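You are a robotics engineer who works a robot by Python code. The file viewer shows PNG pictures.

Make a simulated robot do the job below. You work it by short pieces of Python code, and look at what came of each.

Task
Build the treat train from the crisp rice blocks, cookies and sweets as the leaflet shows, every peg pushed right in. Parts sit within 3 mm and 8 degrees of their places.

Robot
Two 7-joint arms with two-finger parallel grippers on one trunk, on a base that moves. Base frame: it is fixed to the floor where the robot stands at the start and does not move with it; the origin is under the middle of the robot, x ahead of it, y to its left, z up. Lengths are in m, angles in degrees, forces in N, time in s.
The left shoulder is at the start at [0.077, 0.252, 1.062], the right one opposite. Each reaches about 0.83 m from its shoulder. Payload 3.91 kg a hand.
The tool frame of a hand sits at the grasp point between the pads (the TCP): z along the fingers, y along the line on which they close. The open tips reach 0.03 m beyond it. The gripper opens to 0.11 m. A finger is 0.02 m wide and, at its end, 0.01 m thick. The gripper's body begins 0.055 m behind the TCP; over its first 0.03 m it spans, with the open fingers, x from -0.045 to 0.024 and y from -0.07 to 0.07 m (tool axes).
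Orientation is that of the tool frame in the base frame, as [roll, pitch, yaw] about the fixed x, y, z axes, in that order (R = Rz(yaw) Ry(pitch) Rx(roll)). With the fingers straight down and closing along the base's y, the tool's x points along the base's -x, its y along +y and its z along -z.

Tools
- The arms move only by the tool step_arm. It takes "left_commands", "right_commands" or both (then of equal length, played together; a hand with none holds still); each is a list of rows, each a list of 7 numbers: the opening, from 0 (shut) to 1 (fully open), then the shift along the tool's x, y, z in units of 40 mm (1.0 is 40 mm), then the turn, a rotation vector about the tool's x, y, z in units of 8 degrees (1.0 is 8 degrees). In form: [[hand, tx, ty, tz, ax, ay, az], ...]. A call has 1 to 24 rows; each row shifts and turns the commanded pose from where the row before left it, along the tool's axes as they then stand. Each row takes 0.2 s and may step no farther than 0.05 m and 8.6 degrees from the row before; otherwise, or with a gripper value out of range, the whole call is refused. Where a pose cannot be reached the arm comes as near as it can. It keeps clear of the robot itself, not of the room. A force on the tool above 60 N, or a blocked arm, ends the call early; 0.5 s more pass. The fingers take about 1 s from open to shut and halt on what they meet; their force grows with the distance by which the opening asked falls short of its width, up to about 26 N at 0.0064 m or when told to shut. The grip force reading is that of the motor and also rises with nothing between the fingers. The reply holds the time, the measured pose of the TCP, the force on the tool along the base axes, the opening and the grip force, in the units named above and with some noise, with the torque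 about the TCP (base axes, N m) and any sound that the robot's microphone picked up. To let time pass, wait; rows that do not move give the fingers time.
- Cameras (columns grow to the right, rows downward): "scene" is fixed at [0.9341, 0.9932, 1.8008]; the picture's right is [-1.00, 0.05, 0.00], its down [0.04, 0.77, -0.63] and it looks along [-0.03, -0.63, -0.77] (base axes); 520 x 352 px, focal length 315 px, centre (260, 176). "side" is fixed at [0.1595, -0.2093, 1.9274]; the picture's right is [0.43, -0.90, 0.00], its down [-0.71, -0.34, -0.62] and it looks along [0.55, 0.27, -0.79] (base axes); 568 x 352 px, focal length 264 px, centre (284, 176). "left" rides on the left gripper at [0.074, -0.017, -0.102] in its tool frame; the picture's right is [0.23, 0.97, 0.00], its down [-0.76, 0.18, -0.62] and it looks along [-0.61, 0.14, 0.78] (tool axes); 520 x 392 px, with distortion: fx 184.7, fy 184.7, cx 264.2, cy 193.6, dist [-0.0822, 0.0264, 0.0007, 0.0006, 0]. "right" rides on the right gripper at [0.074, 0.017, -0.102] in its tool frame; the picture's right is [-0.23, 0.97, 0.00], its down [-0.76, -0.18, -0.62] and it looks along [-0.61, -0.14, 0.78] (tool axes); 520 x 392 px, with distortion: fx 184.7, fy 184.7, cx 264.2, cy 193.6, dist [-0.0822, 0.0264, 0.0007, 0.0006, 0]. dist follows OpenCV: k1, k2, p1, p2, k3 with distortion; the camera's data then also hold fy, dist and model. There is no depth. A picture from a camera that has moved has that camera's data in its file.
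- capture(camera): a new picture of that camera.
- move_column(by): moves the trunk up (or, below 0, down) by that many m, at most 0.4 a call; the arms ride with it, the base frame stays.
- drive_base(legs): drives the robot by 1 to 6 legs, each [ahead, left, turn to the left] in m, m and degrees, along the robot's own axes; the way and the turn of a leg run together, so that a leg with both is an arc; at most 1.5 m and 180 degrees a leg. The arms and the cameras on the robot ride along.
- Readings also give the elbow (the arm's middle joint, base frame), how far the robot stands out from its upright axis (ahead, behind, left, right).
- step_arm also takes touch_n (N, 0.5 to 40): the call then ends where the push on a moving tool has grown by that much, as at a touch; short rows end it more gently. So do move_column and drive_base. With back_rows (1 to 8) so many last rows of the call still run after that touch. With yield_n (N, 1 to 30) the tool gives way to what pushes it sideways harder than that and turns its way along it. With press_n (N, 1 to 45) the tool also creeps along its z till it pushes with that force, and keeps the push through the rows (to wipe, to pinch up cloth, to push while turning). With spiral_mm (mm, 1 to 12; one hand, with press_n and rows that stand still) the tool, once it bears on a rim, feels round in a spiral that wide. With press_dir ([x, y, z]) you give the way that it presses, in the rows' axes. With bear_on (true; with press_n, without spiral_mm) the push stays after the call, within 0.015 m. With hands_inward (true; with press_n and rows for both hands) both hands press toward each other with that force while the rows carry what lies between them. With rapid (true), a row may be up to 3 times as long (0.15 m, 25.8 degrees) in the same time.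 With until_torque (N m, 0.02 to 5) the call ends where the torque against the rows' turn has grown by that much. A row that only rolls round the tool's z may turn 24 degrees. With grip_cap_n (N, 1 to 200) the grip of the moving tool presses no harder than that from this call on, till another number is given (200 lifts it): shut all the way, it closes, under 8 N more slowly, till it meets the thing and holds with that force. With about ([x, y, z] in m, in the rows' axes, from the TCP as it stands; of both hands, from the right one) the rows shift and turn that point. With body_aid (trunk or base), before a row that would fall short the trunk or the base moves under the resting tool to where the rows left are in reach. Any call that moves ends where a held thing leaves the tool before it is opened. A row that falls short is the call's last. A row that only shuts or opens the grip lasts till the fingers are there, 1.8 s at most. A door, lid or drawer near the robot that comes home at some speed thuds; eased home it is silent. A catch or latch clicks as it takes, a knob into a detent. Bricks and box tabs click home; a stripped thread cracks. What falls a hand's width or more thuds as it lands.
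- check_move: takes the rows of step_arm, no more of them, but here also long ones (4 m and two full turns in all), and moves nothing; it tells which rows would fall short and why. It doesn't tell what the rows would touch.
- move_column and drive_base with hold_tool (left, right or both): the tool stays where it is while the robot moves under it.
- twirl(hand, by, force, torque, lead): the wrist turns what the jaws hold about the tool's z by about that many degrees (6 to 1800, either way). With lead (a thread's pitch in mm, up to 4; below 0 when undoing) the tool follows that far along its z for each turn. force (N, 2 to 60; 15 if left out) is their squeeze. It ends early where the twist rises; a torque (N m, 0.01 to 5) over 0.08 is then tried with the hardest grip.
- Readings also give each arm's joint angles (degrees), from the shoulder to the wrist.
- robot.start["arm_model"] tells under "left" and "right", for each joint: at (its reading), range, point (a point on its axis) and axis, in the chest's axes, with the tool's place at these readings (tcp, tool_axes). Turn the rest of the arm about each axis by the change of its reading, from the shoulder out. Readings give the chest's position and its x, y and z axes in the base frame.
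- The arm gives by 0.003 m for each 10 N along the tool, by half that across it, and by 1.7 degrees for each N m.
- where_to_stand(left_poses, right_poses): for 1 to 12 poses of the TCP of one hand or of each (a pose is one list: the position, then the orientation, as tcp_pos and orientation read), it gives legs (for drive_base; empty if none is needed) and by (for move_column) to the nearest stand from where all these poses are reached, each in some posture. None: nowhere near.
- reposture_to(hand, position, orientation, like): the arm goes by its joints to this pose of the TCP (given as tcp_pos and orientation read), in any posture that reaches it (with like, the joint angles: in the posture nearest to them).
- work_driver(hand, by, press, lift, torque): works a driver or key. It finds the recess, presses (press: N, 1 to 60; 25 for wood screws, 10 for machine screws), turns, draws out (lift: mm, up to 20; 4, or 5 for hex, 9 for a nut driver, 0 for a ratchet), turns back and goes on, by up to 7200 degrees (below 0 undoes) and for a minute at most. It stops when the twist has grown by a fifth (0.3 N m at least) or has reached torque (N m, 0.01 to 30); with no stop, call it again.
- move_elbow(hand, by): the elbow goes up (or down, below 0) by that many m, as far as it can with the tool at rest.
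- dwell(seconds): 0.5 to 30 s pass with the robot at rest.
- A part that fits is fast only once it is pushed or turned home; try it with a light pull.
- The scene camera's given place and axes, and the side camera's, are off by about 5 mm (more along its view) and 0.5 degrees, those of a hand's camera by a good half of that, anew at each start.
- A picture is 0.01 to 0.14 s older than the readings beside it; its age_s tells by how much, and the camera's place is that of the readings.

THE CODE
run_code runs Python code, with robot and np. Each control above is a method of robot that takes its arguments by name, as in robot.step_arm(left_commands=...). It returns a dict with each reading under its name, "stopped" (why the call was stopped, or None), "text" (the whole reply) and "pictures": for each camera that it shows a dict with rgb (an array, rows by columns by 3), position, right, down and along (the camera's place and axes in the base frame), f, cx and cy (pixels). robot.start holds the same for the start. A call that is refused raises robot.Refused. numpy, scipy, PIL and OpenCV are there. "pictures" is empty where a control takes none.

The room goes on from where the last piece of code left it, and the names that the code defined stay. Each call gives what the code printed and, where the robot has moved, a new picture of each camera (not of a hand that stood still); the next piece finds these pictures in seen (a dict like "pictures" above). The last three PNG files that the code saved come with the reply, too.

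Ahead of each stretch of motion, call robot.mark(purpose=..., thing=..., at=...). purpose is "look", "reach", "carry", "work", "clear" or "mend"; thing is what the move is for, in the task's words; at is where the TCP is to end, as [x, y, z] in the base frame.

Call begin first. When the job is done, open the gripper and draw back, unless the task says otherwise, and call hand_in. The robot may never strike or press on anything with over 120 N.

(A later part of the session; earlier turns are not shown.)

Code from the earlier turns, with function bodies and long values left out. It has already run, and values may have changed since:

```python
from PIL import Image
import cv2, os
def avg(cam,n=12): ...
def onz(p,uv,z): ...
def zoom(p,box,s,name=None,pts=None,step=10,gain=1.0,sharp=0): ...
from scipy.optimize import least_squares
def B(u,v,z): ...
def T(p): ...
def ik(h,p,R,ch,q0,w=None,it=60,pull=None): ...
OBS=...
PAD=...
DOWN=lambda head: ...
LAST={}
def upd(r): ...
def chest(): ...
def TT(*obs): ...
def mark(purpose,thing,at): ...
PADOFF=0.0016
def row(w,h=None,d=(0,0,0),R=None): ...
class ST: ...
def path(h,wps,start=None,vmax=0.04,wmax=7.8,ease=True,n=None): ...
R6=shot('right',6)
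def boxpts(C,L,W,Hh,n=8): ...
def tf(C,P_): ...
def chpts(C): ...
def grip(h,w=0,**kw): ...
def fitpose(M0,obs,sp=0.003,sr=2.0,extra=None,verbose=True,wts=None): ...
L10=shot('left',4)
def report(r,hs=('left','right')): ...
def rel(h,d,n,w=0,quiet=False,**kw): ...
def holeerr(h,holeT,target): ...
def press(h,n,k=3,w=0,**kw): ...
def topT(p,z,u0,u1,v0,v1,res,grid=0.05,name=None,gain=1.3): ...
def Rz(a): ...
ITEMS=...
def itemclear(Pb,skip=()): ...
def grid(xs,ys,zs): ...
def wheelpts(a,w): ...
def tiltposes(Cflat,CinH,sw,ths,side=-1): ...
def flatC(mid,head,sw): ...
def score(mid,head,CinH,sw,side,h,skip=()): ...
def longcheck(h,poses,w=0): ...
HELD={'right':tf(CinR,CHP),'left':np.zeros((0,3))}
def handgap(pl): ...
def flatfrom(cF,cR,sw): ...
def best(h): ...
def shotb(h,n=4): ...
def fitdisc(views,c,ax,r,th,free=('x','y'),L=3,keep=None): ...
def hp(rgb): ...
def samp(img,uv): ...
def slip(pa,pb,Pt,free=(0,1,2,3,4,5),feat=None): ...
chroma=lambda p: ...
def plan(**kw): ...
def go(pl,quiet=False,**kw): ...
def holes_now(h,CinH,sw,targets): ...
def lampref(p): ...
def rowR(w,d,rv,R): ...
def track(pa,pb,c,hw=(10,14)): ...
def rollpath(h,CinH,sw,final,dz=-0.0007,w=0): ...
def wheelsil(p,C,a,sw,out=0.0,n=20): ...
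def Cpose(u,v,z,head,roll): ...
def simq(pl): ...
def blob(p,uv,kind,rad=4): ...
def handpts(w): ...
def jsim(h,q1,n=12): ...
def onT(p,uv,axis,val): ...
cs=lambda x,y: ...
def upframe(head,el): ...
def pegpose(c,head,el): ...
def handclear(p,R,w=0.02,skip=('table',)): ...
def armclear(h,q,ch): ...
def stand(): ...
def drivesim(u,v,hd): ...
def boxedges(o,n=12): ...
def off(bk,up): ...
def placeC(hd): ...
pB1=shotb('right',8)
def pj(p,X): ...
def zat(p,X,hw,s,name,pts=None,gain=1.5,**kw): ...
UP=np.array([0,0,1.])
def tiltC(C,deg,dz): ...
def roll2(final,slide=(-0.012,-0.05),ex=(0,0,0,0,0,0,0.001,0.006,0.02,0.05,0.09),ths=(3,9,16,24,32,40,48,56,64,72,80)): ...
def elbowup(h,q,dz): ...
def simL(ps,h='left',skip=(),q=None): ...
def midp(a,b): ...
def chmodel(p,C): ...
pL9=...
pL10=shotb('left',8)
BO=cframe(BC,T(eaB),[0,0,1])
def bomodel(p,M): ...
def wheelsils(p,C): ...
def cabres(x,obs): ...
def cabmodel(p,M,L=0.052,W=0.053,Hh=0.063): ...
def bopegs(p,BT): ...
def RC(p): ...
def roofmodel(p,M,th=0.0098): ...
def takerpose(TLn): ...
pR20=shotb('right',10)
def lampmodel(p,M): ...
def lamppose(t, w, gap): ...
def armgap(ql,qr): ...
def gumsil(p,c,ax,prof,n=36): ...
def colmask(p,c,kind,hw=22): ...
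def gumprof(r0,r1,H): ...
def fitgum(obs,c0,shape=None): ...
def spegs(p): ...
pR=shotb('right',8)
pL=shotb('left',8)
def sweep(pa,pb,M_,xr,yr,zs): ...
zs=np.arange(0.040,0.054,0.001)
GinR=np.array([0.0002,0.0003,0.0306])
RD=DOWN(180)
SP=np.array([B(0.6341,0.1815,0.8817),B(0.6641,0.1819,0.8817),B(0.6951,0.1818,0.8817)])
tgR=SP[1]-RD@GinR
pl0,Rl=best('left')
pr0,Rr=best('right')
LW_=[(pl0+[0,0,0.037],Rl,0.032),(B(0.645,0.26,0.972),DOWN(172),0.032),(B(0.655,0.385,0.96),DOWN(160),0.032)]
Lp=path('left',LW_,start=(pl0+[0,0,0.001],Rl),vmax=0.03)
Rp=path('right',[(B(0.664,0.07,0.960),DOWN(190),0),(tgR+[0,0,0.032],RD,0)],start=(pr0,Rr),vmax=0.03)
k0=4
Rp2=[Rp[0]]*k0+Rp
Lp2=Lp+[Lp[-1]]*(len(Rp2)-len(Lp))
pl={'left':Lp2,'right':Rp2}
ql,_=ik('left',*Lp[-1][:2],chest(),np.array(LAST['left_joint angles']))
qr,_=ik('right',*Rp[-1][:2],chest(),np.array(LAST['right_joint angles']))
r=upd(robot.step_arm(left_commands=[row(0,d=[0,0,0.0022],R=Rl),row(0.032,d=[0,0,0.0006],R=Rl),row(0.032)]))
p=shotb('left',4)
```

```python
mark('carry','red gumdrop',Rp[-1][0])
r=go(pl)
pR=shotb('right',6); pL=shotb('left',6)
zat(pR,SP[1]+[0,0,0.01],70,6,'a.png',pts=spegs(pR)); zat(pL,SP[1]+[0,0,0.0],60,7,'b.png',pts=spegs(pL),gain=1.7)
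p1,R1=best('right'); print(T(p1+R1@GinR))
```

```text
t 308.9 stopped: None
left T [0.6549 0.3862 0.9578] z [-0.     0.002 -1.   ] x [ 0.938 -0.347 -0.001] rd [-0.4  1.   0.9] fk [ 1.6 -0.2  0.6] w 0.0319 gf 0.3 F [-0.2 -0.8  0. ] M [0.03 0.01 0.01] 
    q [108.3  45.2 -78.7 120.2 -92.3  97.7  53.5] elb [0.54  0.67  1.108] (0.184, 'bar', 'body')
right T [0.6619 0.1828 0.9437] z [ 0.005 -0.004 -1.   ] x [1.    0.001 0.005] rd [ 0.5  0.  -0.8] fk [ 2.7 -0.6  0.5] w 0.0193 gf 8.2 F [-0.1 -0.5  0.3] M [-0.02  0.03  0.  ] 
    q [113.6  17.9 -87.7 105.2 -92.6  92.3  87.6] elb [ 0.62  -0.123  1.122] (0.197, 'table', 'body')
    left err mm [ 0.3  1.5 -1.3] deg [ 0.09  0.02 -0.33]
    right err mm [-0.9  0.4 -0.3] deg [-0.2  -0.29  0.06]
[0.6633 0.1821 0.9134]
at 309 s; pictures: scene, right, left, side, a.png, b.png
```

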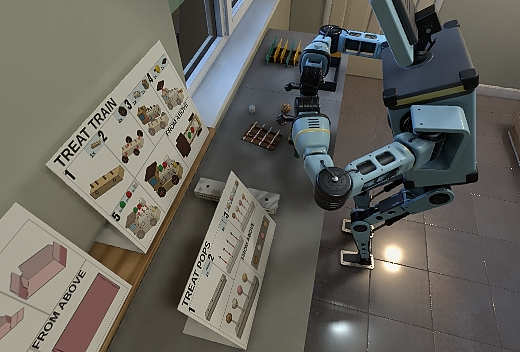

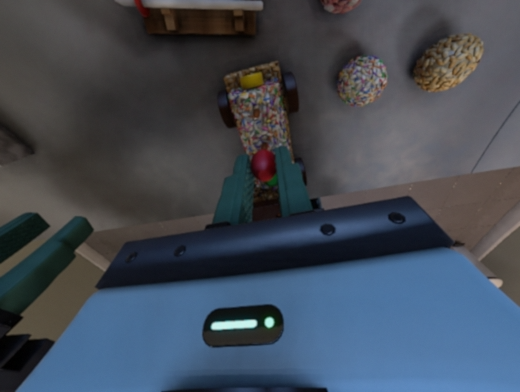

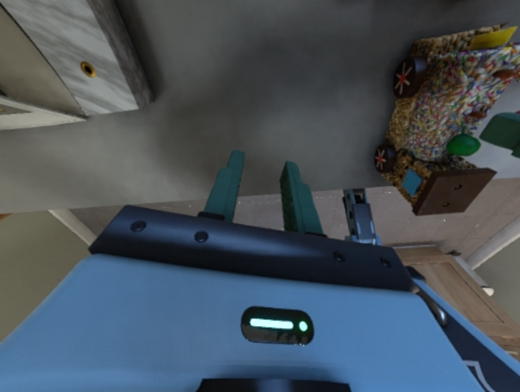

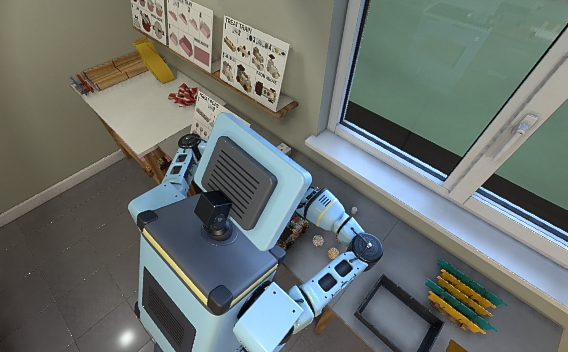

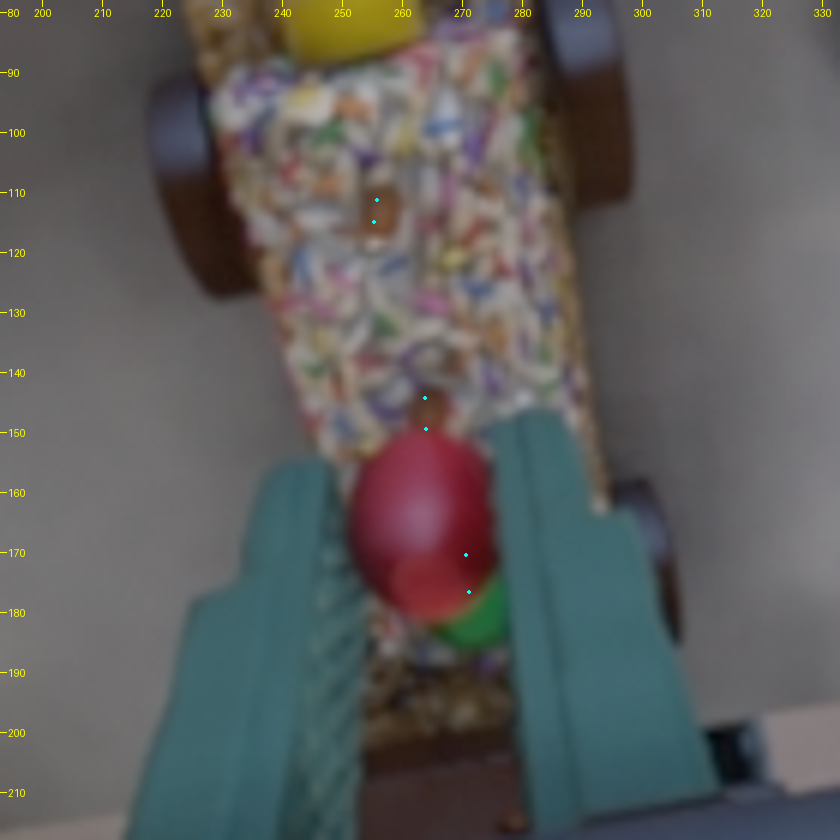

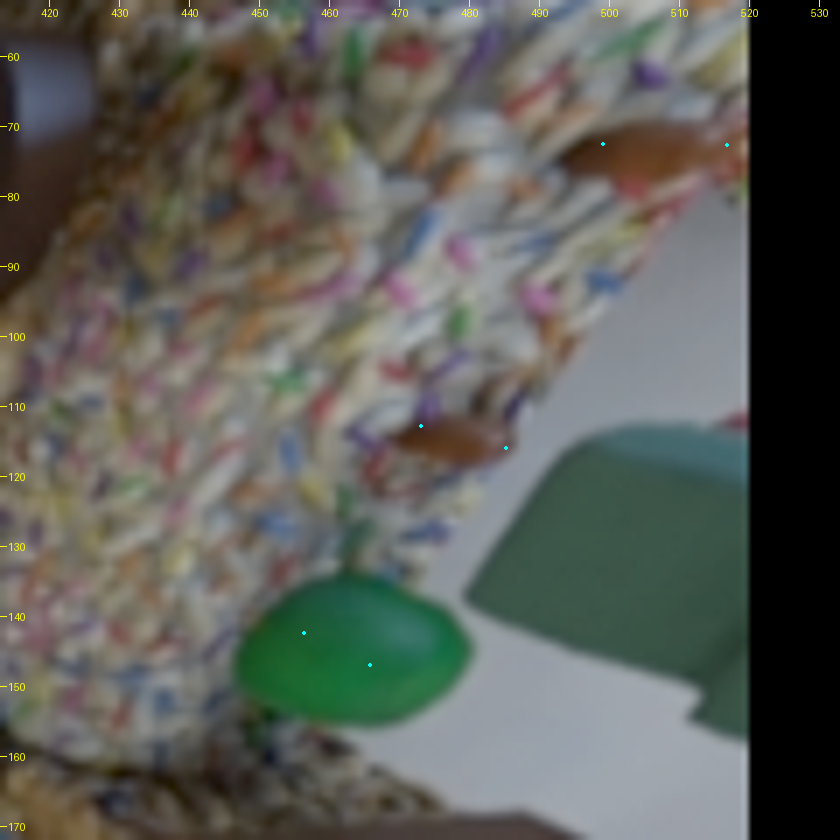

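```python
a1=onz(pR,(256.3,113),0.8875); a2=onz(pR,(264.6,146.4),0.8875); print(T(a1),T(a2))
off=((a1-SP[2])+(a2-SP[1]))/2; off[2]=0; print(T(off)*1000)
p0,R0=best('right'); gb=p0+R0@GinR; d=SP[1]+off-gb; print(T(d)*1000)
mark('work','red gumdrop',p0+d)
dz=d[2]+0.0145
r=upd(robot.step_arm(right_commands=[row(0,d=[d[0]*0.6,d[1]*0.6,dz*0.45],R=R0),row(0,d=[d[0]*0.4,d[1]*0.4,dz*0.4],R=R0),row(0,d=[0,0,dz*0.15],R=R0)])); report(r,['right'])
pR=shotb('right',6); zat(pR,SP[1]+[0,0,0.01],70,6,'a.png',pts=spegs(pR))
p1,R1=best('right'); print(T(p1+R1@GinR))
```

```text
[0.6951 0.1812 0.8875] [0.6644 0.1812 0.8875]
[ 0.1354 -0.6757  0.    ]
[  0.8862  -0.9241 -31.6858]
t 309.8 stopped: None
right T [0.6646 0.1806 0.9266] z [ 0.005 -0.003 -1.   ] x [1.    0.003 0.005] rd [0.4 0.2 0.8] fk [2.4 0.7 1.2] w 0.0193 gf 8.3 F [ 0.8 -0.2 -0.4] M [ 0.01 -0.02  0.  ] 
    q [112.1  18.1 -88.8 104.8 -94.4  91.   87. ] elb [ 0.621 -0.126  1.113] (0.181, 'table', 'body')
[0.6658 0.1805 0.8971]
at 310 s; pictures: scene, right, side, a.png
```

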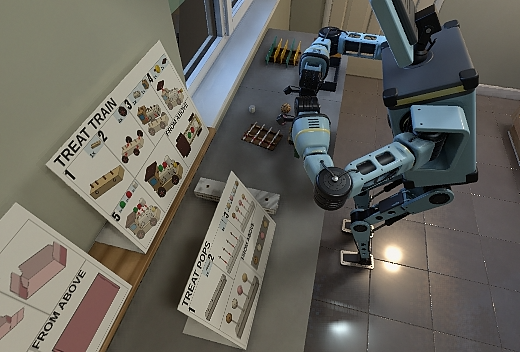

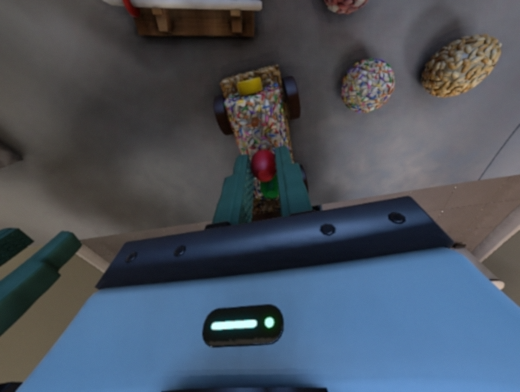

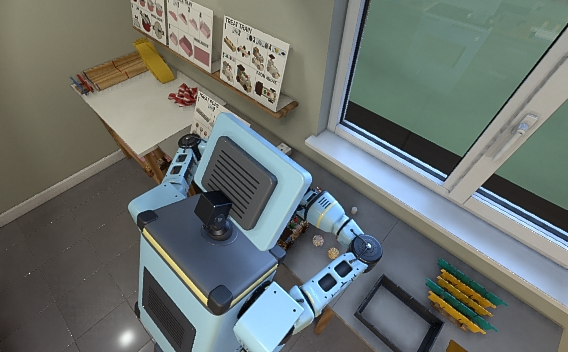

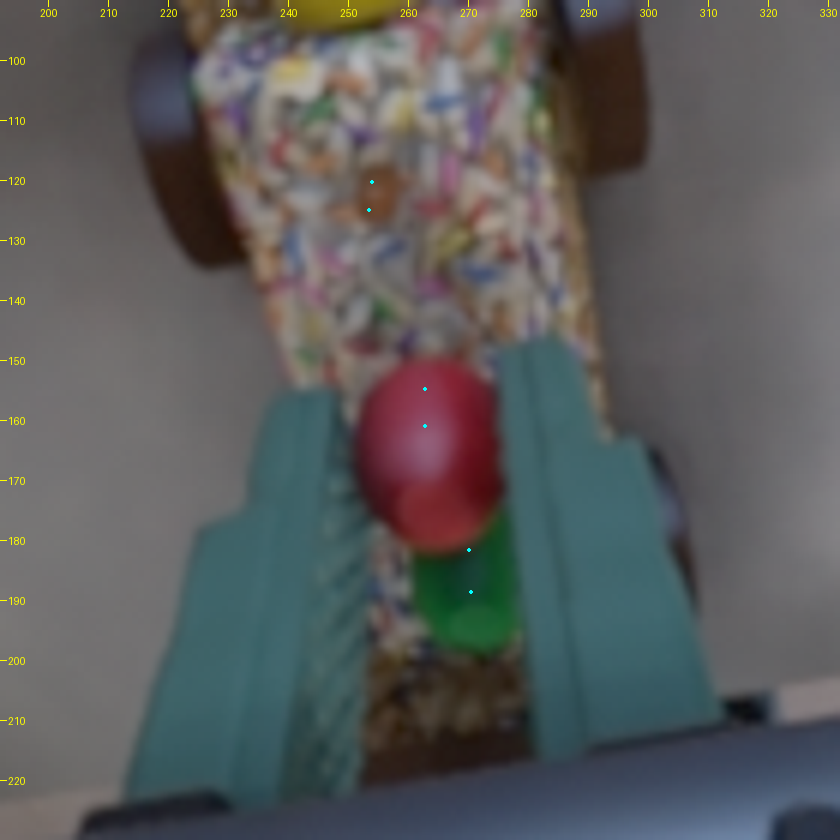

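```python
a1=onz(pR,(254.6,122.3),0.8875); off=a1-SP[2]; off[2]=0; print(T(off)*1000)
p0,R0=best('right'); gb=p0+R0@GinR; d=SP[1]+off-gb; print(T(d)*1000)
rows=[row(0,d=[d[0],d[1],-0.001],R=R0)]+[row(0,d=B(0,0,-0.002),R=R0)]*8
r=upd(robot.step_arm(right_commands=rows,touch_n=3.5)); report(r,['right'])
p1,R1=best('right'); print(T(p1+R1@GinR))
pR=shotb('right',4); zat(pR,SP[1]+[0,0,0.0],80,5,'a.png',pts=spegs(pR))
```

```text
[ 0.0798 -0.6911  0.    ]
[ -1.6657   0.6842 -15.3781]
t 312.4 stopped: stopped in row 9 (right hand): the force on the tool changed by as much as was asked; the commanded pose now lies on the row's line, as far along as the tool got
right T [0.6631 0.1814 0.9112] z [ 0.005 -0.002 -1.   ] x [1.    0.002 0.005] rd [-0.3  0.3 -0.3] fk [1.5 0.5 0.6] w 0.0193 gf 8.4 F [-0.6  0.4  0.4] M [-0.03 -0.01 -0.04] 
    q [110.6  18.  -89.9 104.9 -96.2  89.9  87.3] elb [ 0.619 -0.125  1.102] (0.165, 'table', 'body')
[0.6639 0.1814 0.8811]
at 312 s; pictures: scene, right, side, a.png
```

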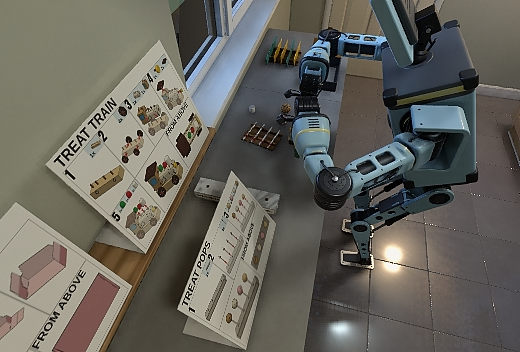

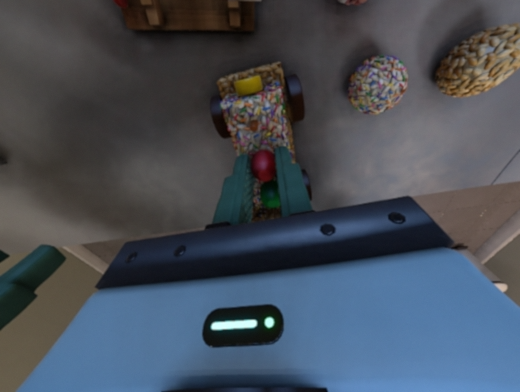

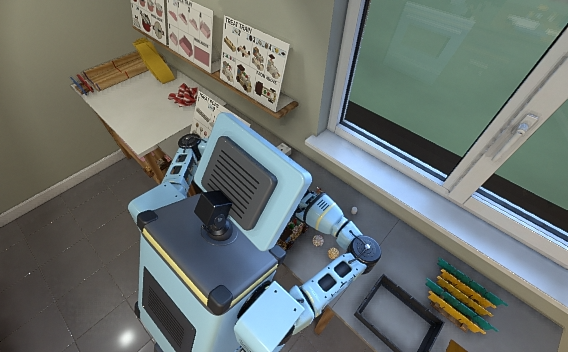

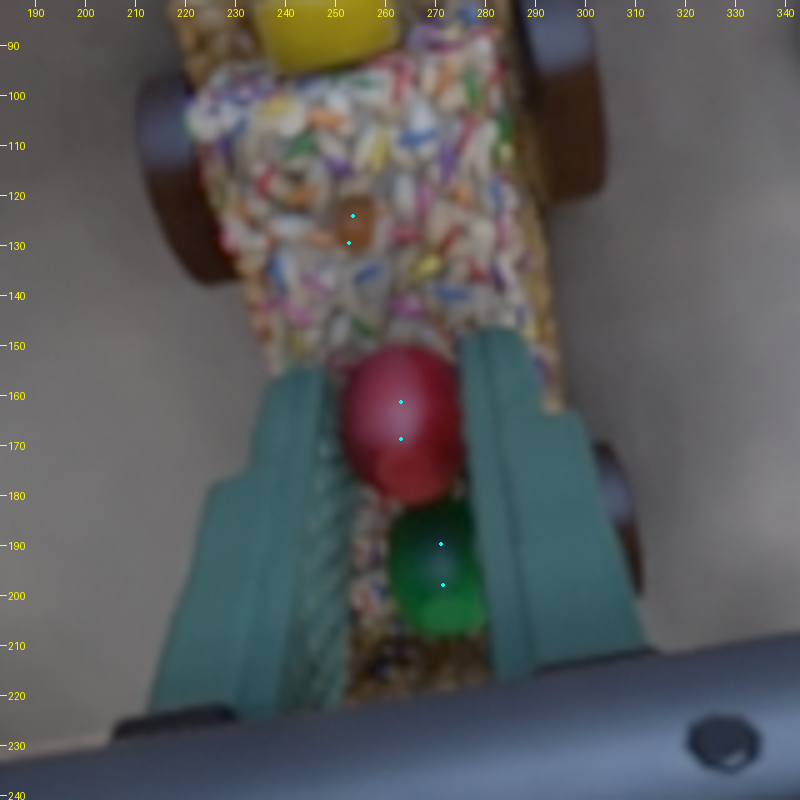

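```python
r=press('right',7,5)
p1,R1=best('right'); print(T(p1+R1@GinR))
MM=B(0.924,0.037,0.8); cands=[]
for k_,v_ in list(globals().items()):
    if isinstance(v_,dict) and 'rgb' in v_ and 'position' in v_:
        X=MM+[0,0,0.015]; dd=np.linalg.norm(np.array(v_['position'])-X)
        if dd<0.45 and (X-np.array(v_['position']))@np.array(v_['along'])>0.3*dd:
            uv=pj(v_,X)[0]
            if 10<uv[0]<510 and 10<uv[1]<210: cands.append((round(float(dd),3),k_,uv.round(0).tolist(),T(np.array(v_['position'])).round(3).tolist()))
for c_ in sorted(cands): print(c_)
print(OBS); print(ITEMS)
```

```text
t 313.6 stopped: None
right T [0.6632 0.1814 0.911 ] z [ 0.007 -0.001 -1.   ] x [1.    0.003 0.007] rd [-0.3  0.2 -0.3] fk [1.1 0.7 0.4] w 0.0193 gf 7.7 F [-1.1 -0.8  6.6] M [ 0.01 -0.03 -0.01] 
    q [110.5  18.  -89.9 104.9 -96.3  89.8  87.3] elb [ 0.619 -0.125  1.102] (0.164, 'table', 'body')
[0.6639 0.1814 0.8808]
(0.379, 'L10', [309.0, 17.0], [0.717, 0.297, 0.996])
(0.379, 'L9', [308.0, 17.0], [0.717, 0.297, 0.997])
(0.392, 'pB1', [299.0, 59.0], [0.694, -0.128, 1.086])
(0.413, 'R6', [501.0, 77.0], [0.627, -0.061, 1.084])
{'leaflet': (array([0.77 , 0.84 , 0.933]), array([0.152, 0.21 , 0.003]), array([[ 0.4969,  0.    , -0.8678],
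       [ 0.    ,  1.    ,  0.    ],
       [ 0.8678,  0.    ,  0.4969]])), 'strut': (array([0.8241, 0.85  , 0.8849]), array([0.097, 0.125, 0.03 ]), array([[-0.2706,  0.    , -0.9627],
       [ 0.    ,  1.    ,  0.    ],
       [ 0.9627,  0.    , -0.2706]])), 'ledge': (array([1.011 , 1.2575, 1.279 ]), array([0.089 , 0.7425, 0.171 ]), array([[1., 0., 0.],
       [0., 1., 0.],
       [0., 0., 1.]])), 'sill': (array([ 1.0925, -0.295 ,  0.9825]), array([0.1075, 0.705 , 0.0225]), array([[1., 0., 0.],
       [0., 1., 0.],
       [0., 0., 1.]])), 'wall': (array([1.175, 0.5  , 1.   ]), array([0.125, 1.5  , 1.   ]), array([[1., 0., 0.],
       [0., 1., 0.],
       [0., 0., 1.]])), 'table': (array([0.779, 0.1  , 0.78 ]), array([0.271, 1.1  , 0.02 ]), array([[1., 0., 0.],
       [0., 1., 0.],
       [0., 0., 1.]])), 'bar': (array([0.86  , 0.559 , 0.8175]), array([0.16  , 0.046 , 0.0275]), array([[1., 0., 0.],
       [0., 1., 0.],
       [0., 0., 1.]])), 'bracket': (array([1.0325, 0.5725, 1.0875]), array([0.0675, 0.0175, 0.0325]), array([[1., 0., 0.],
       [0., 1., 0.],
       [0., 0., 1.]]))}
{'rack': (array([0.836, 0.203, 0.812]), array([0.08 , 0.066, 0.014]), array([[ 0.9724,  0.2334,  0.    ],
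       [-0.2334,  0.9724, -0.    ],
       [-0.    ,  0.    ,  1.    ]])), 'frame': (array([ 0.6525, -0.3525,  0.83  ]), array([0.1075, 0.1475, 0.03  ]), array([[1., 0., 0.],
       [0., 1., 0.],
       [0., 0., 1.]])), 'bar': (array([0.865 , 0.5665, 0.82  ]), array([0.165 , 0.0385, 0.02  ]), array([[1., 0., 0.],
       [0., 1., 0.],
       [0., 0., 1.]])), 'marsh': (array([0.924 , 0.0375, 0.815 ]), array([0.012 , 0.0125, 0.015 ]), array([[1., 0., 0.],
       [0., 1., 0.],
       [0., 0., 1.]])), 'leaflet': (array([0.77 , 0.84 , 0.933]), array([0.152, 0.21 , 0.003]), array([[ 0.4969,  0.    , -0.8678],
       [ 0.    ,  1.    ,  0.    ],
       [ 0.8678,  0.    ,  0.4969]])), 'train': (array([0.6365, 0.1818, 0.823 ]), array([0.086, 0.04 , 0.023]), array([[1., 0., 0.],
       [0., 1., 0.],
       [0., 0., 1.]])), 'boil': (array([0.6603, 0.1818, 0.863 ]), array([0.051, 0.024, 0.03 ]), array([[1., 0., 0.],
       [0., 1., 0.],
       [0., 0., 1.]])), 'cabT': (array([0.5814, 0.182 , 0.872 ]), array([0.029, 0.029, 0.038]), array([[1., 0., 0.],
       [0., 1., 0.],
       [0., 0., 1.]])), 'lampT': (array([0.7145, 0.1815, 0.859 ]), array([0.005, 0.01 , 0.01 ]), array([[1., 0., 0.],
       [0., 1., 0.],
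       [0., 0., 1.]]))}
at 314 s; pictures: scene, side
```

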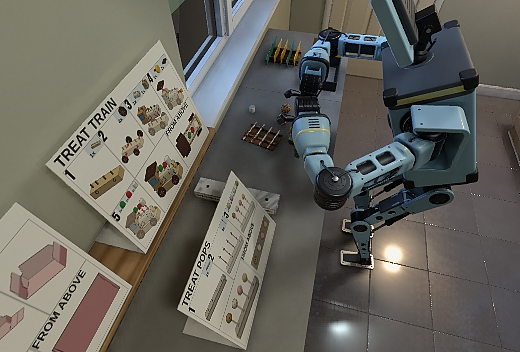

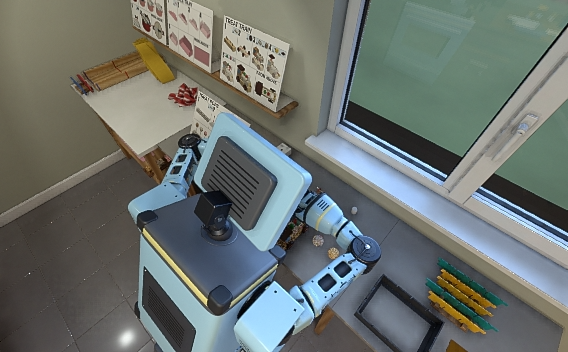

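```python
HELD['right']=np.zeros((0,3))
ITEMS['boil']=(np.array([0.6603,0.1818,0.858]),np.array([0.051,0.024,0.024]),np.eye(3))
ITEMS['gums']=(np.array([0.649,0.1815,0.892]),np.array([0.025,0.01,0.011]),np.eye(3))
RM=upframe(0,60); print(T(RM[:,0]),T(RM[:,1]),T(RM[:,2]))
pr0,Rr=best('right')
GM=B(0.924,0.037,0.8)+B(0.003,0,0.007)-RM[:,2]*0.03; print(T(GM),handclear(GM,RM,0.05))
HM=GM-RM[:,2]*0.07
Rp=path('right',[(pr0+[0,0,0.04],Rr,0.032),(B(0.745,0.125,0.965),upframe(0,76),0.05),(HM,RM,0.05)],start=(pr0+[0,0,0.0005],Rr),vmax=0.035)
simL(Rp,'right'); handgap({'right':Rp})
q_,_=ik('right',HM,RM,chest(),np.array(LAST['right_joint angles'])); simL([None,(GM,RM,0.05)],'right',q=q_)
print([handclear(p_,R_,0.05) for p_,R_,w_ in Rp])
TM=SP[2]+(GM-B(0.924,0.037,0.8)); simL([None,(TM+[0,0,0.03],RM,0.05),(TM,RM,0.05)],'right',skip=('boil',))
```

```text
[0.866 0.    0.5  ] [ 0. -1.  0.] [ 0.5   -0.    -0.866]
[0.912 0.037 0.833] (0.041, 'sill')
[0.663 0.182 0.926] [ 0.01 -0.   -1.  ] [112.  18. -89. 105. -95.  91.  88.] 0.0 [ 0.62 -0.12  1.11] (0.211, 'table', 'wrist') (0.0084, 'gums') 
[0.663 0.182 0.951] [ 0.01 -0.   -1.  ] [114.  18. -87. 106. -92.  93.  88.] 0.0 [ 0.62 -0.12  1.13] (0.236, 'table', 'wrist') (0.0195, 'gums') 
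[0.678 0.172 0.959] [ 0.08 -0.   -1.  ] [115.  20. -87. 107. -95.  92.  87.] 0.0 [ 0.62 -0.13  1.13] (0.243, 'table', 'wrist') (0.0249, 'gums') 
[0.711 0.148 0.963] [ 0.16 -0.   -0.99] [116.  23. -88. 106. -99.  91.  83.] 0.0 [ 0.61 -0.15  1.14] (0.247, 'table', 'wrist') (0.0436, 'gums') 
[0.745 0.125 0.965] [ 0.24  0.   -0.97] [ 117.   26.  -88.  104. -103.   89.   78.] 0.0 [ 0.61 -0.17  1.14] (0.24, 'sill', 'wrist') (0.0604, 'boil') 
[0.772 0.107 0.962] [ 0.29  0.   -0.96] [ 116.   28.  -89.  102. -107.   86.   75.] 0.0 [ 0.6  -0.18  1.14] (0.219, 'sill', 'wrist') (0.08, 'boil') 
[0.798 0.089 0.953] [ 0.35 -0.   -0.94] [ 115.   30.  -90.  100. -110.   83.   71.] 0.0 [ 0.6  -0.19  1.13] (0.197, 'sill', 'wrist') (0.0781, 'ball') 
[0.824 0.072 0.939] [ 0.4  -0.   -0.92] [ 114.   31.  -91.   97. -114.   79.   69.] 0.0 [ 0.6  -0.2   1.13] (0.174, 'sill', 'wrist') (0.0757, 'ball') 
[0.85  0.055 0.919] [ 0.45 -0.   -0.89] [ 112.   32.  -92.   93. -118.   74.   66.] 0.0 [ 0.59 -0.2   1.12] (0.151, 'sill', 'wrist') (0.0774, 'rack') 
[0.869 0.042 0.902] [ 0.48 -0.   -0.87] [ 110.   32.  -93.   90. -122.   69.   65.] 0.0 [ 0.59 -0.2   1.11] (0.134, 'sill', 'wrist') (0.054, 'marsh') 
[0.877 0.037 0.894] [ 0.5   0.   -0.87] [ 109.   32.  -94.   88. -123.   67.   64.] 0.0 [ 0.59 -0.2   1.1 ] (0.128, 'sill', 'wrist') (0.0438, 'marsh') 
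hand gap 0.06 items (-0.0002, 'boil')
[0.912 0.037 0.833] [ 0.5  -0.   -0.87] [ 104.   26.  -95.   74. -124.   59.   59.] 0.0 [ 0.6  -0.17  1.07] (0.094, 'sill', 'wrist') (0.0056, 'marsh') 
[(0.227, 'sill'), (0.228, 'sill'), (0.232, 'sill'), (0.229, 'sill'), (0.209, 'sill'), (0.19, 'sill'), (0.172, 'sill'), (0.152, 'sill'), (0.13, 'sill'), (0.106, 'sill'), (0.087, 'sill'), (0.079, 'sill')]
[0.683 0.182 0.945] [ 0.5  -0.   -0.87] [ 117.   18.  -96.  119. -122.   91.  103.] 0.0 [ 0.62 -0.12  1.14] (0.212, 'table', 'wrist') (0.0205, 'gums') 
[0.683 0.182 0.915] [ 0.5  -0.   -0.87] [ 115.   18.  -99.  118. -126.   89.  104.] 0.0 [ 0.62 -0.12  1.12] (0.182, 'table', 'wrist') (0.0175, 'gums')
at 314 s; pictures: none, as the robot has not moved
```

```python
mark('clear','red gumdrop',pr0+[0,0,0.04])
r=upd(robot.step_arm(right_commands=[row(0,d=[0,0,0.002],R=Rr),row(0.032,d=[0,0,0.0008],R=Rr),row(0.032)])); report(r,['right'])
if abs(r['right_gripper_width']-0.032)<0.002:
    mark('reach','marshmallow',GM)
    pl=plan(right=[(pr0+[0,0,0.04],Rr,0.032),(B(0.745,0.125,0.965),upframe(0,76),0.05),(HM,RM,0.05)],vmax=0.035)
    r=go(pl)
pM1=shotb('right',6); zat(pM1,MM+[0,0,0.015],45,9,'a.png',pts=pj(pM1,[MM,MM+[0,0,0.03]]),gain=1.2)
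pL=shotb('left',6); zoom(pL,(370,10,520,230),4.5,'b.png',gain=1.7,pts=spegs(pL))
```

```text
t 314.8 stopped: None
right T [0.6619 0.1817 0.9098] z [-0.002 -0.004 -1.   ] x [ 1.     0.002 -0.002] rd [1.2 0.  1. ] fk [2.9 0.6 1.7] w 0.0322 gf 0.0 F [-0.5  0.2  0.6] M [-0.02  0.04 -0.05] 
    q [110.5  17.9 -89.8 104.5 -95.8  90.   87. ] elb [ 0.621 -0.125  1.106] (0.164, 'table', 'body')
t 318.0 stopped: None
right T [0.8756 0.0368 0.8908] z [ 0.501  0.002 -0.865] x [ 0.865 -0.004  0.501] rd [ 0.9 -0.5  1.6] fk [ 3.3 -0.6  2. ] w 0.0502 gf 0.1 F [-0.1  0.5 -0.6] M [ 0.01  0.   -0.01] 
    q [ 108.5   32.4  -92.5   87.9 -123.4   67.5   63.8] elb [ 0.59  -0.202  1.098] (0.076, 'sill', 'cam')
    right err mm [-0.  -0.6 -1.2] deg [ 0.2  -0.1  -0.13]
at 318 s; pictures: scene, right, side, a.png, b.png
```

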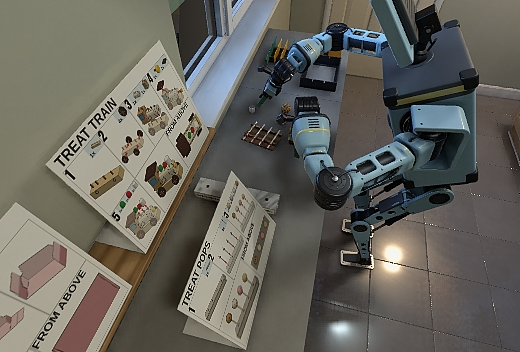

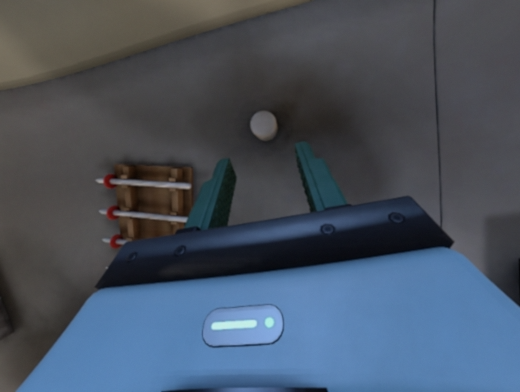

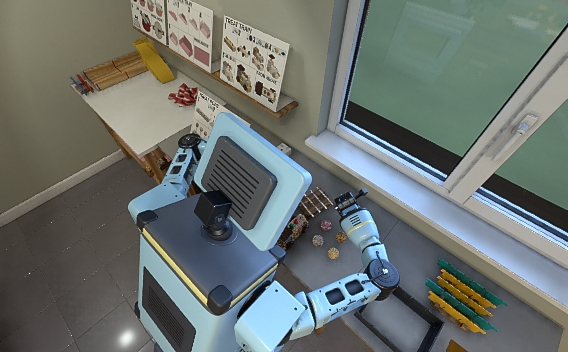

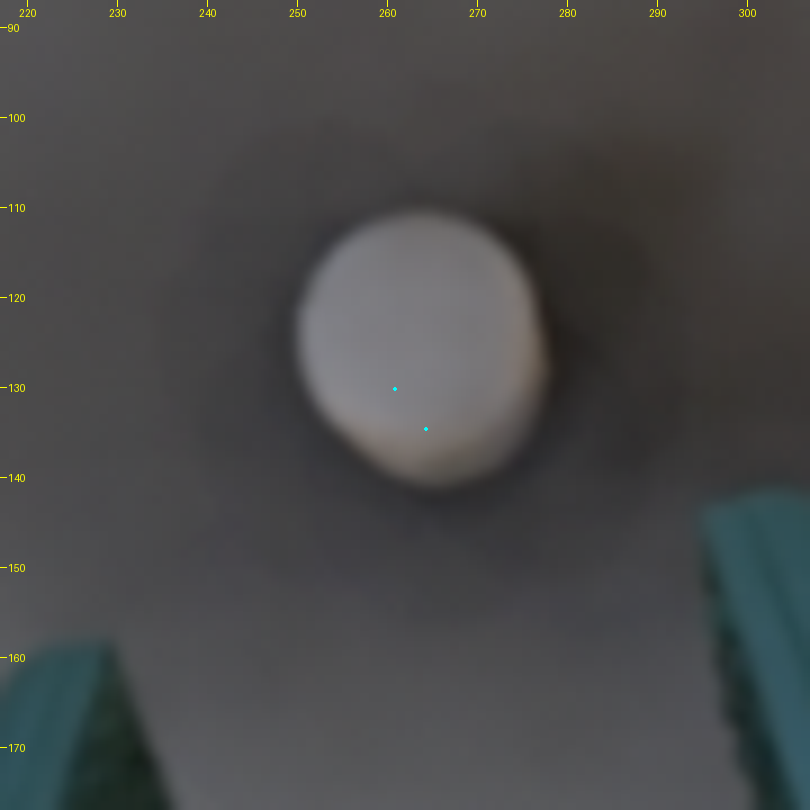

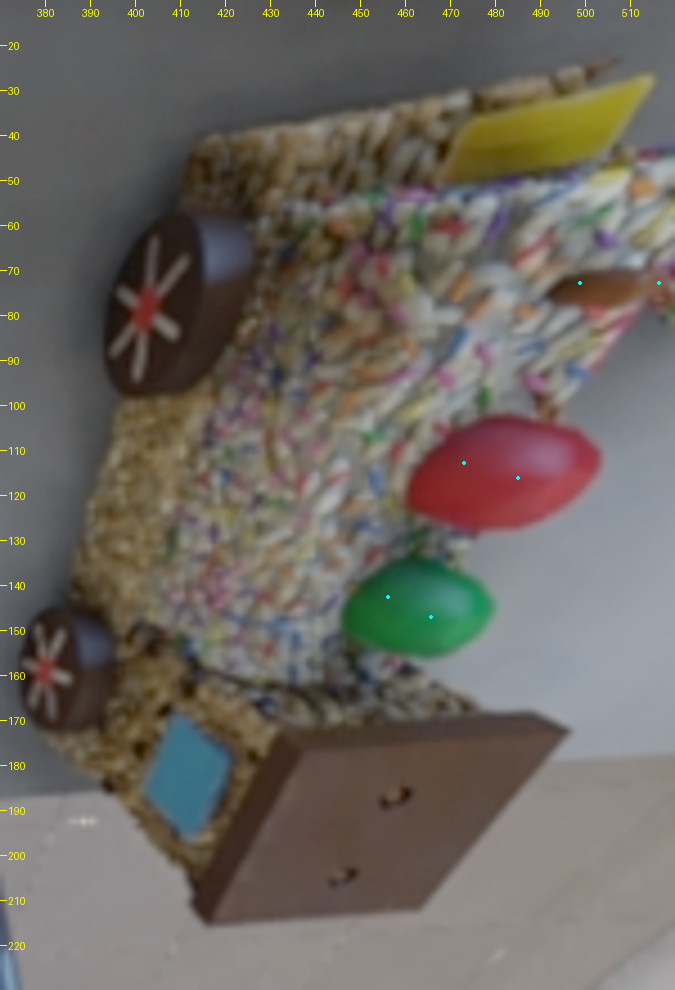

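```python
sc_=avg('scene',8) if False else None
ims=[]
for p_ in [L10,pB1,R6]:
    ims.append(zat(p_,B(0.931,0.034,0.815),22,10,None,pts=pj(p_,[B(0.931,0.034,0.8),B(0.931,0.034,0.83)]),gain=1.3))
im=Image.new('RGB',(440*3,440)); [im.paste(x_,(440*i,0)) for i,x_ in enumerate(ims)]; im.save('a.png')
for z in (0.825,0.83,0.835): print(T(onz(pM1,(262.8,122.7),z)))
print(T(onz(pM1,(266,129),0.8)))
pS=seen['scene']; zoom(pS,(40,30,220,260),5,'b.png',gain=1.2,sharp=0.6)
```

```text
[0.9318 0.0341 0.825 ]
[0.9307 0.0337 0.83  ]
[0.9295 0.0333 0.835 ]
[0.9298 0.0338 0.8   ]
at 318 s; pictures: a.png, b.png
```

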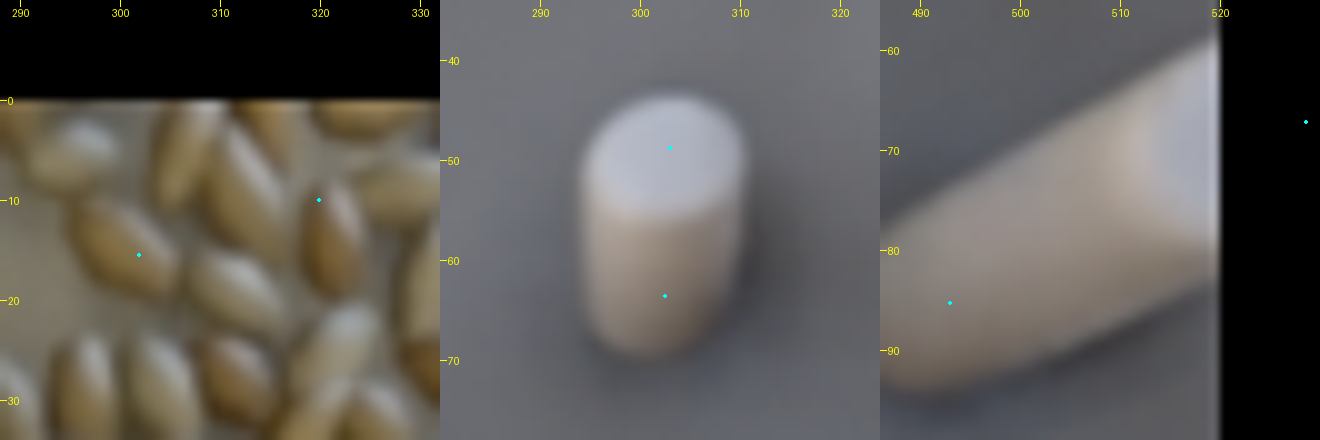

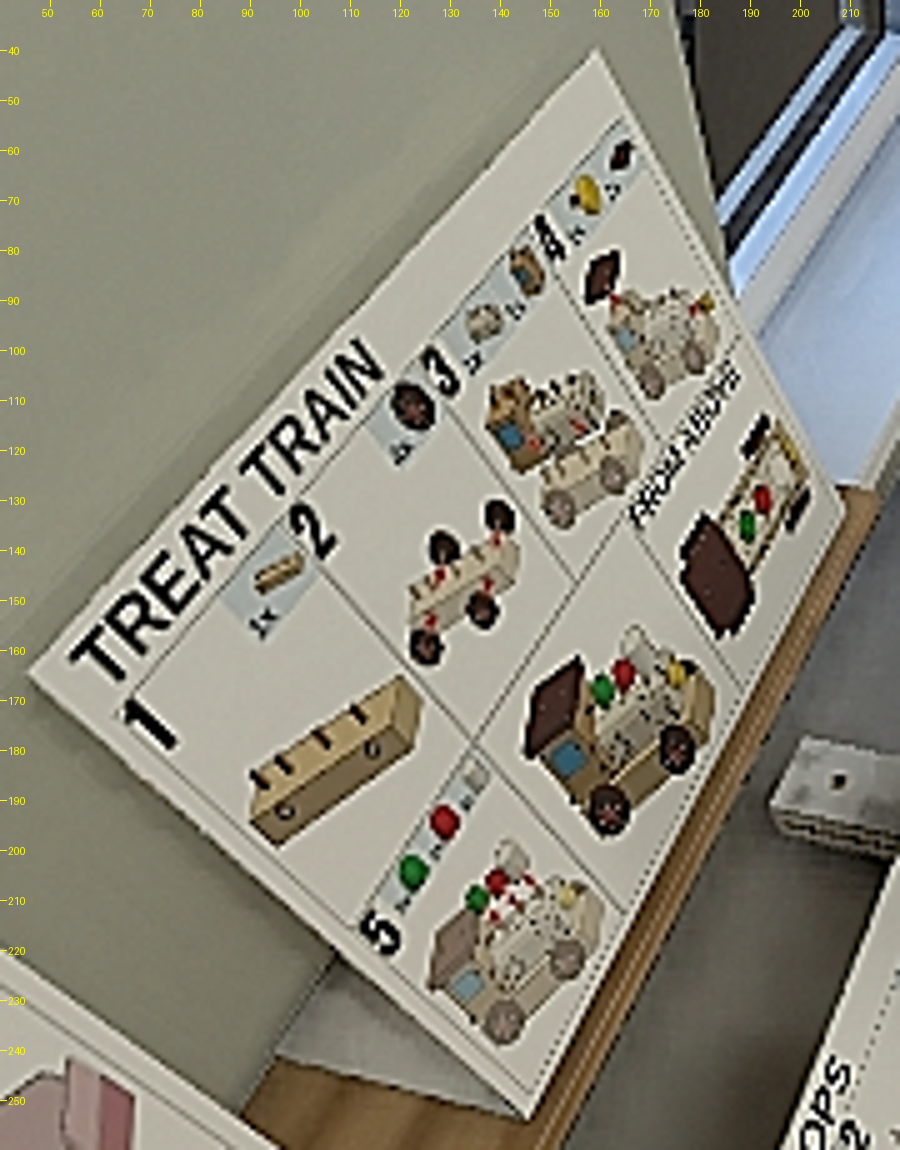

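```python
def edgefit(p,c,ax,prof,N_=48,rng_=2.5,sgn=1):
    uv,N=gumsil(p,c,ax,prof,N_); g=cv2.GaussianBlur(p['rgb'].astype(np.float32).mean(2),(0,0),0.5); out=[]
    ts=np.arange(-rng_,rng_+.01,0.1)
    for a,n_ in zip(uv,N):
        v_=samp(g,a+ts[:,None]*n_); dv=-np.gradient(cv2.GaussianBlur(v_.reshape(-1,1).astype(np.float32),(0,0),3).ravel())*sgn; i=dv.argmax(); out.append((a@n_+ts[i],dv[i]))
    return np.array(out),N
mprof=lambda r,H:[(0,r-0.002),(0.002,r),(H-0.002,r),(H,r-0.002)]
x=np.r_[B(0.9303,0.0337,0.8)[:2],0.0125,0.03]
for it in range(3):
    E,N=edgefit(pM1,np.r_[x[:2],0.8],UP,mprof(*x[2:]))
    s=least_squares(lambda y:np.r_[((gumsil(pM1,np.r_[y[:2],0.8],UP,mprof(*y[2:]),48)[0]*N).sum(1)-E[:,0]),(y[3]-0.03)*1000],x,x_scale=1e-3,loss='soft_l1',f_scale=0.3); x=s.x
    print(T(np.r_[x[:2],0.8]),x[2:],np.abs(s.fun).mean())
MC=np.r_[x[:2],0.8]; MSH=x[2:]
zat(pM1,MC+[0,0,0.015],25,14,'a.png',pts=gumsil(pM1,MC,UP,mprof(*MSH),48)[0],gain=1.2)
zat(pB1,MC+[0,0,0.015],22,14,'b.png',pts=gumsil(pB1,MC,UP,mprof(*MSH),48)[0],gain=1.2)
print(PAD,PADOFF)
```

```text
[0.9296 0.0338 0.8   ] [0.013  0.0299] 0.17352052976146065
[0.9296 0.0339 0.8   ] [0.013  0.0299] 0.18212828790745306
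[0.9296 0.0338 0.8   ] [0.013  0.0299] 0.19334434402785988
{'left': [(0.11, [(194.6, 141.7), (194.6, 163.2), (330.8, 170.0), (320.9, 188.2)])], 'right': [(0.11, [(194.6, 165.8), (204.2, 184.3), (333.9, 135.3), (334.0, 158.8)]), (0.066, [(219.6, 160.4), (227.8, 179.3), (305.3, 141.5), (307.7, 164.5)])]} 0.0016
at 318 s; pictures: a.png, b.png
```

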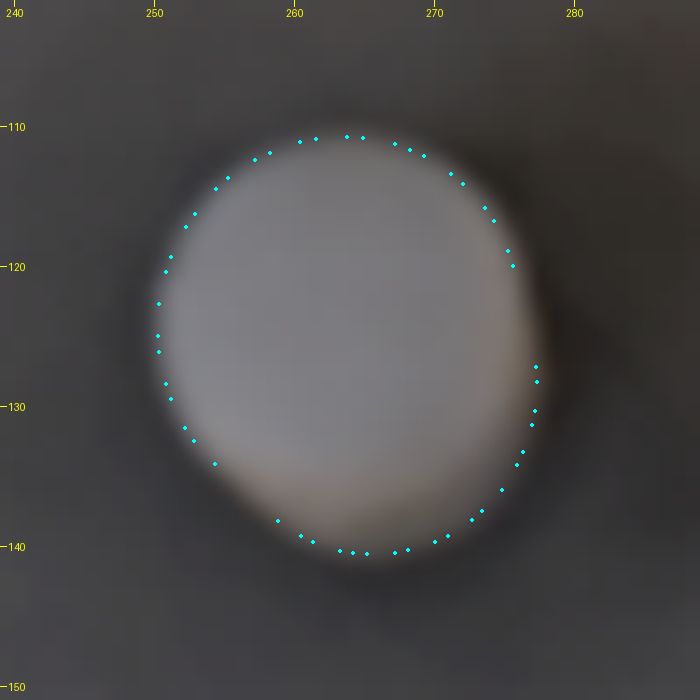

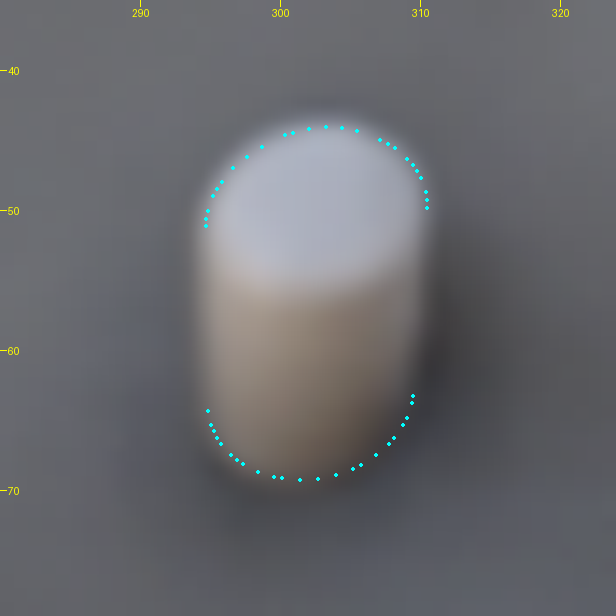

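```python
GM=MC+B(0.005,0,0.009)-RM[:,2]*0.03; print(T(GM),handclear(GM,RM,0.04))
mark('reach','marshmallow',GM)
pl=plan(right=[(GM,RM,0.04)],vmax=0.02); r=go(pl)
pM2=shotb('right',6)
x=np.r_[MC[:2]]
for it in range(3):
    E,N=edgefit(pM2,np.r_[x,0.8],UP,mprof(*MSH),rng_=3)
    s=least_squares(lambda y:(gumsil(pM2,np.r_[y,0.8],UP,mprof(*MSH),48)[0]*N).sum(1)-E[:,0],x,x_scale=1e-3,loss='soft_l1',f_scale=0.3); x=s.x
MC2=np.r_[x,0.8]; p0,R0=best('right'); print(T(MC2),np.abs(s.fun).mean(),'in tool',R0.T@(MC2-p0),R0.T@UP)
zat(pM2,MC2+[0,0,0.015],50,8,'a.png',pts=gumsil(pM2,MC2,UP,mprof(*MSH),48)[0],gain=1.3)
```

```text
[0.9196 0.0338 0.835 ] (0.033, 'sill')
t 319.7 stopped: None
right T [0.9195 0.035  0.8338] z [ 0.503  0.005 -0.864] x [ 0.864 -0.002  0.503] rd [-0.6 -0.1  0.4] fk [ 0.  -0.8  1.1] w 0.0395 gf 0.0 F [-0.3  0.2 -0.1] M [ 0.02 -0.02 -0.04] 
    q [ 104.    25.6  -94.3   71.2 -123.1   58.5   57.3] elb [ 0.597 -0.165  1.072] (0.032, 'sill', 'cam')
    right err mm [-0.3  0.9 -0.3] deg [ 0.33 -0.18  0.05]
[0.9294 0.034  0.8   ] 0.346668750585369 in tool [-0.0087  0.001   0.0351] [ 0.5027 -0.0058 -0.8645]
at 320 s; pictures: scene, right, side, a.png
```

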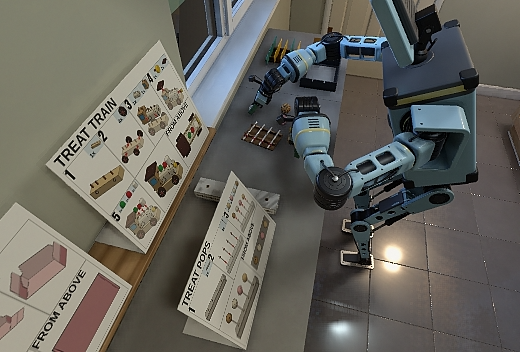

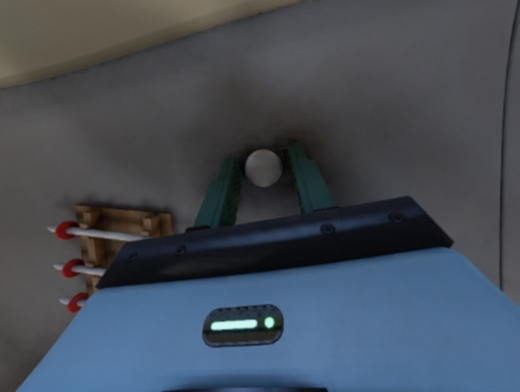

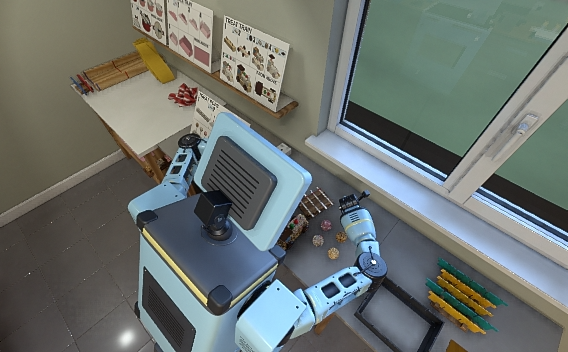

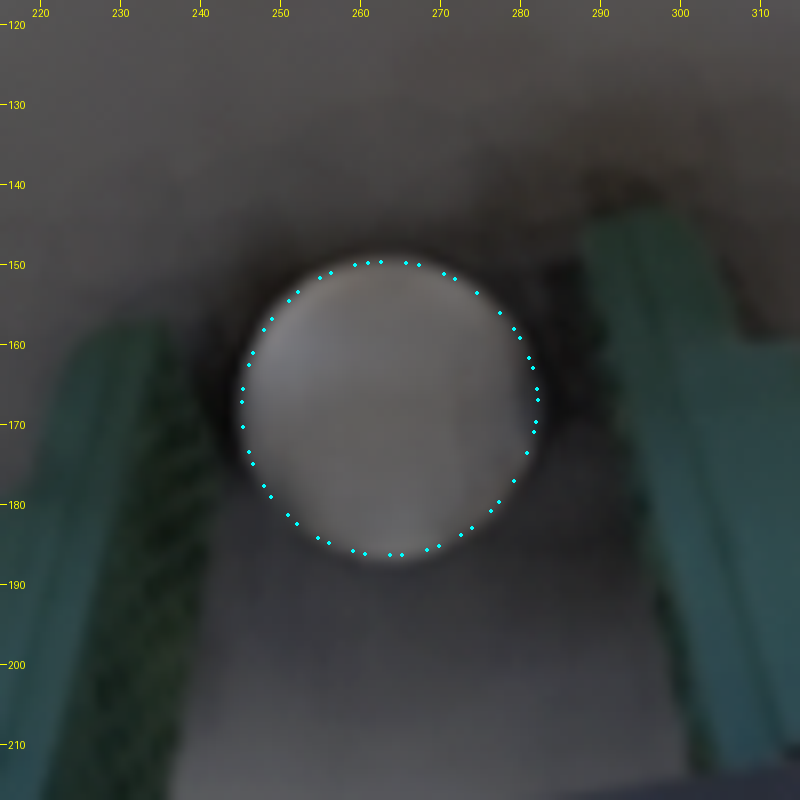

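```python
r=upd(robot.step_arm(right_commands=[row(0.031,d=R0[:,1]*0.0008,R=R0),row(0)],grip_cap_n=10)); report(r,['right'])
pM3=shotb('right',6)
def fitM(p,c):
    x=np.r_[c[:2],0.013]
    for it in range(3):
        E,N=edgefit(p,np.r_[x[:2],c[2]],UP,mprof(x[2],0.03),rng_=2.5)
        s=least_squares(lambda y:(gumsil(p,np.r_[y[:2],c[2]],UP,mprof(y[2],0.03),48)[0]*N).sum(1)-E[:,0],x,x_scale=1e-3,loss='soft_l1',f_scale=0.3); x=s.x
    return np.r_[x[:2],c[2]],x[2],np.abs(s.fun).mean()
MC3,r3_,e3_=fitM(pM3,MC2); p0,R0=best('right'); print(T(MC3),r3_,e3_,'in tool',R0.T@(MC3-p0),R0.T@UP)
zat(pM3,MC3+[0,0,0.015],50,8,'a.png',pts=gumsil(pM3,MC3,UP,mprof(r3_,0.03),48)[0],gain=1.3)
```

```text
t 320.8 stopped: None
right T [0.9188 0.0335 0.8348] z [ 0.503  0.005 -0.865] x [ 0.865 -0.002  0.503] rd [ 0.5 -0.3 -0.1] fk [0.8 0.4 0.7] w 0.0253 gf 9.5 F [-1.4 -0.1 -0.6] M [-0.02  0.    0.01] 
    q [ 104.    25.7  -94.2   71.3 -123.1   58.5   57.2] elb [ 0.602 -0.167  1.07 ] (0.032, 'sill', 'cam')
[0.9291 0.0332 0.8   ] 0.013042776092492376 0.49931278243330685 in tool [-0.0092  0.0006  0.0356] [ 0.5025 -0.0052 -0.8645]
at 321 s; pictures: scene, right, side, a.png
```

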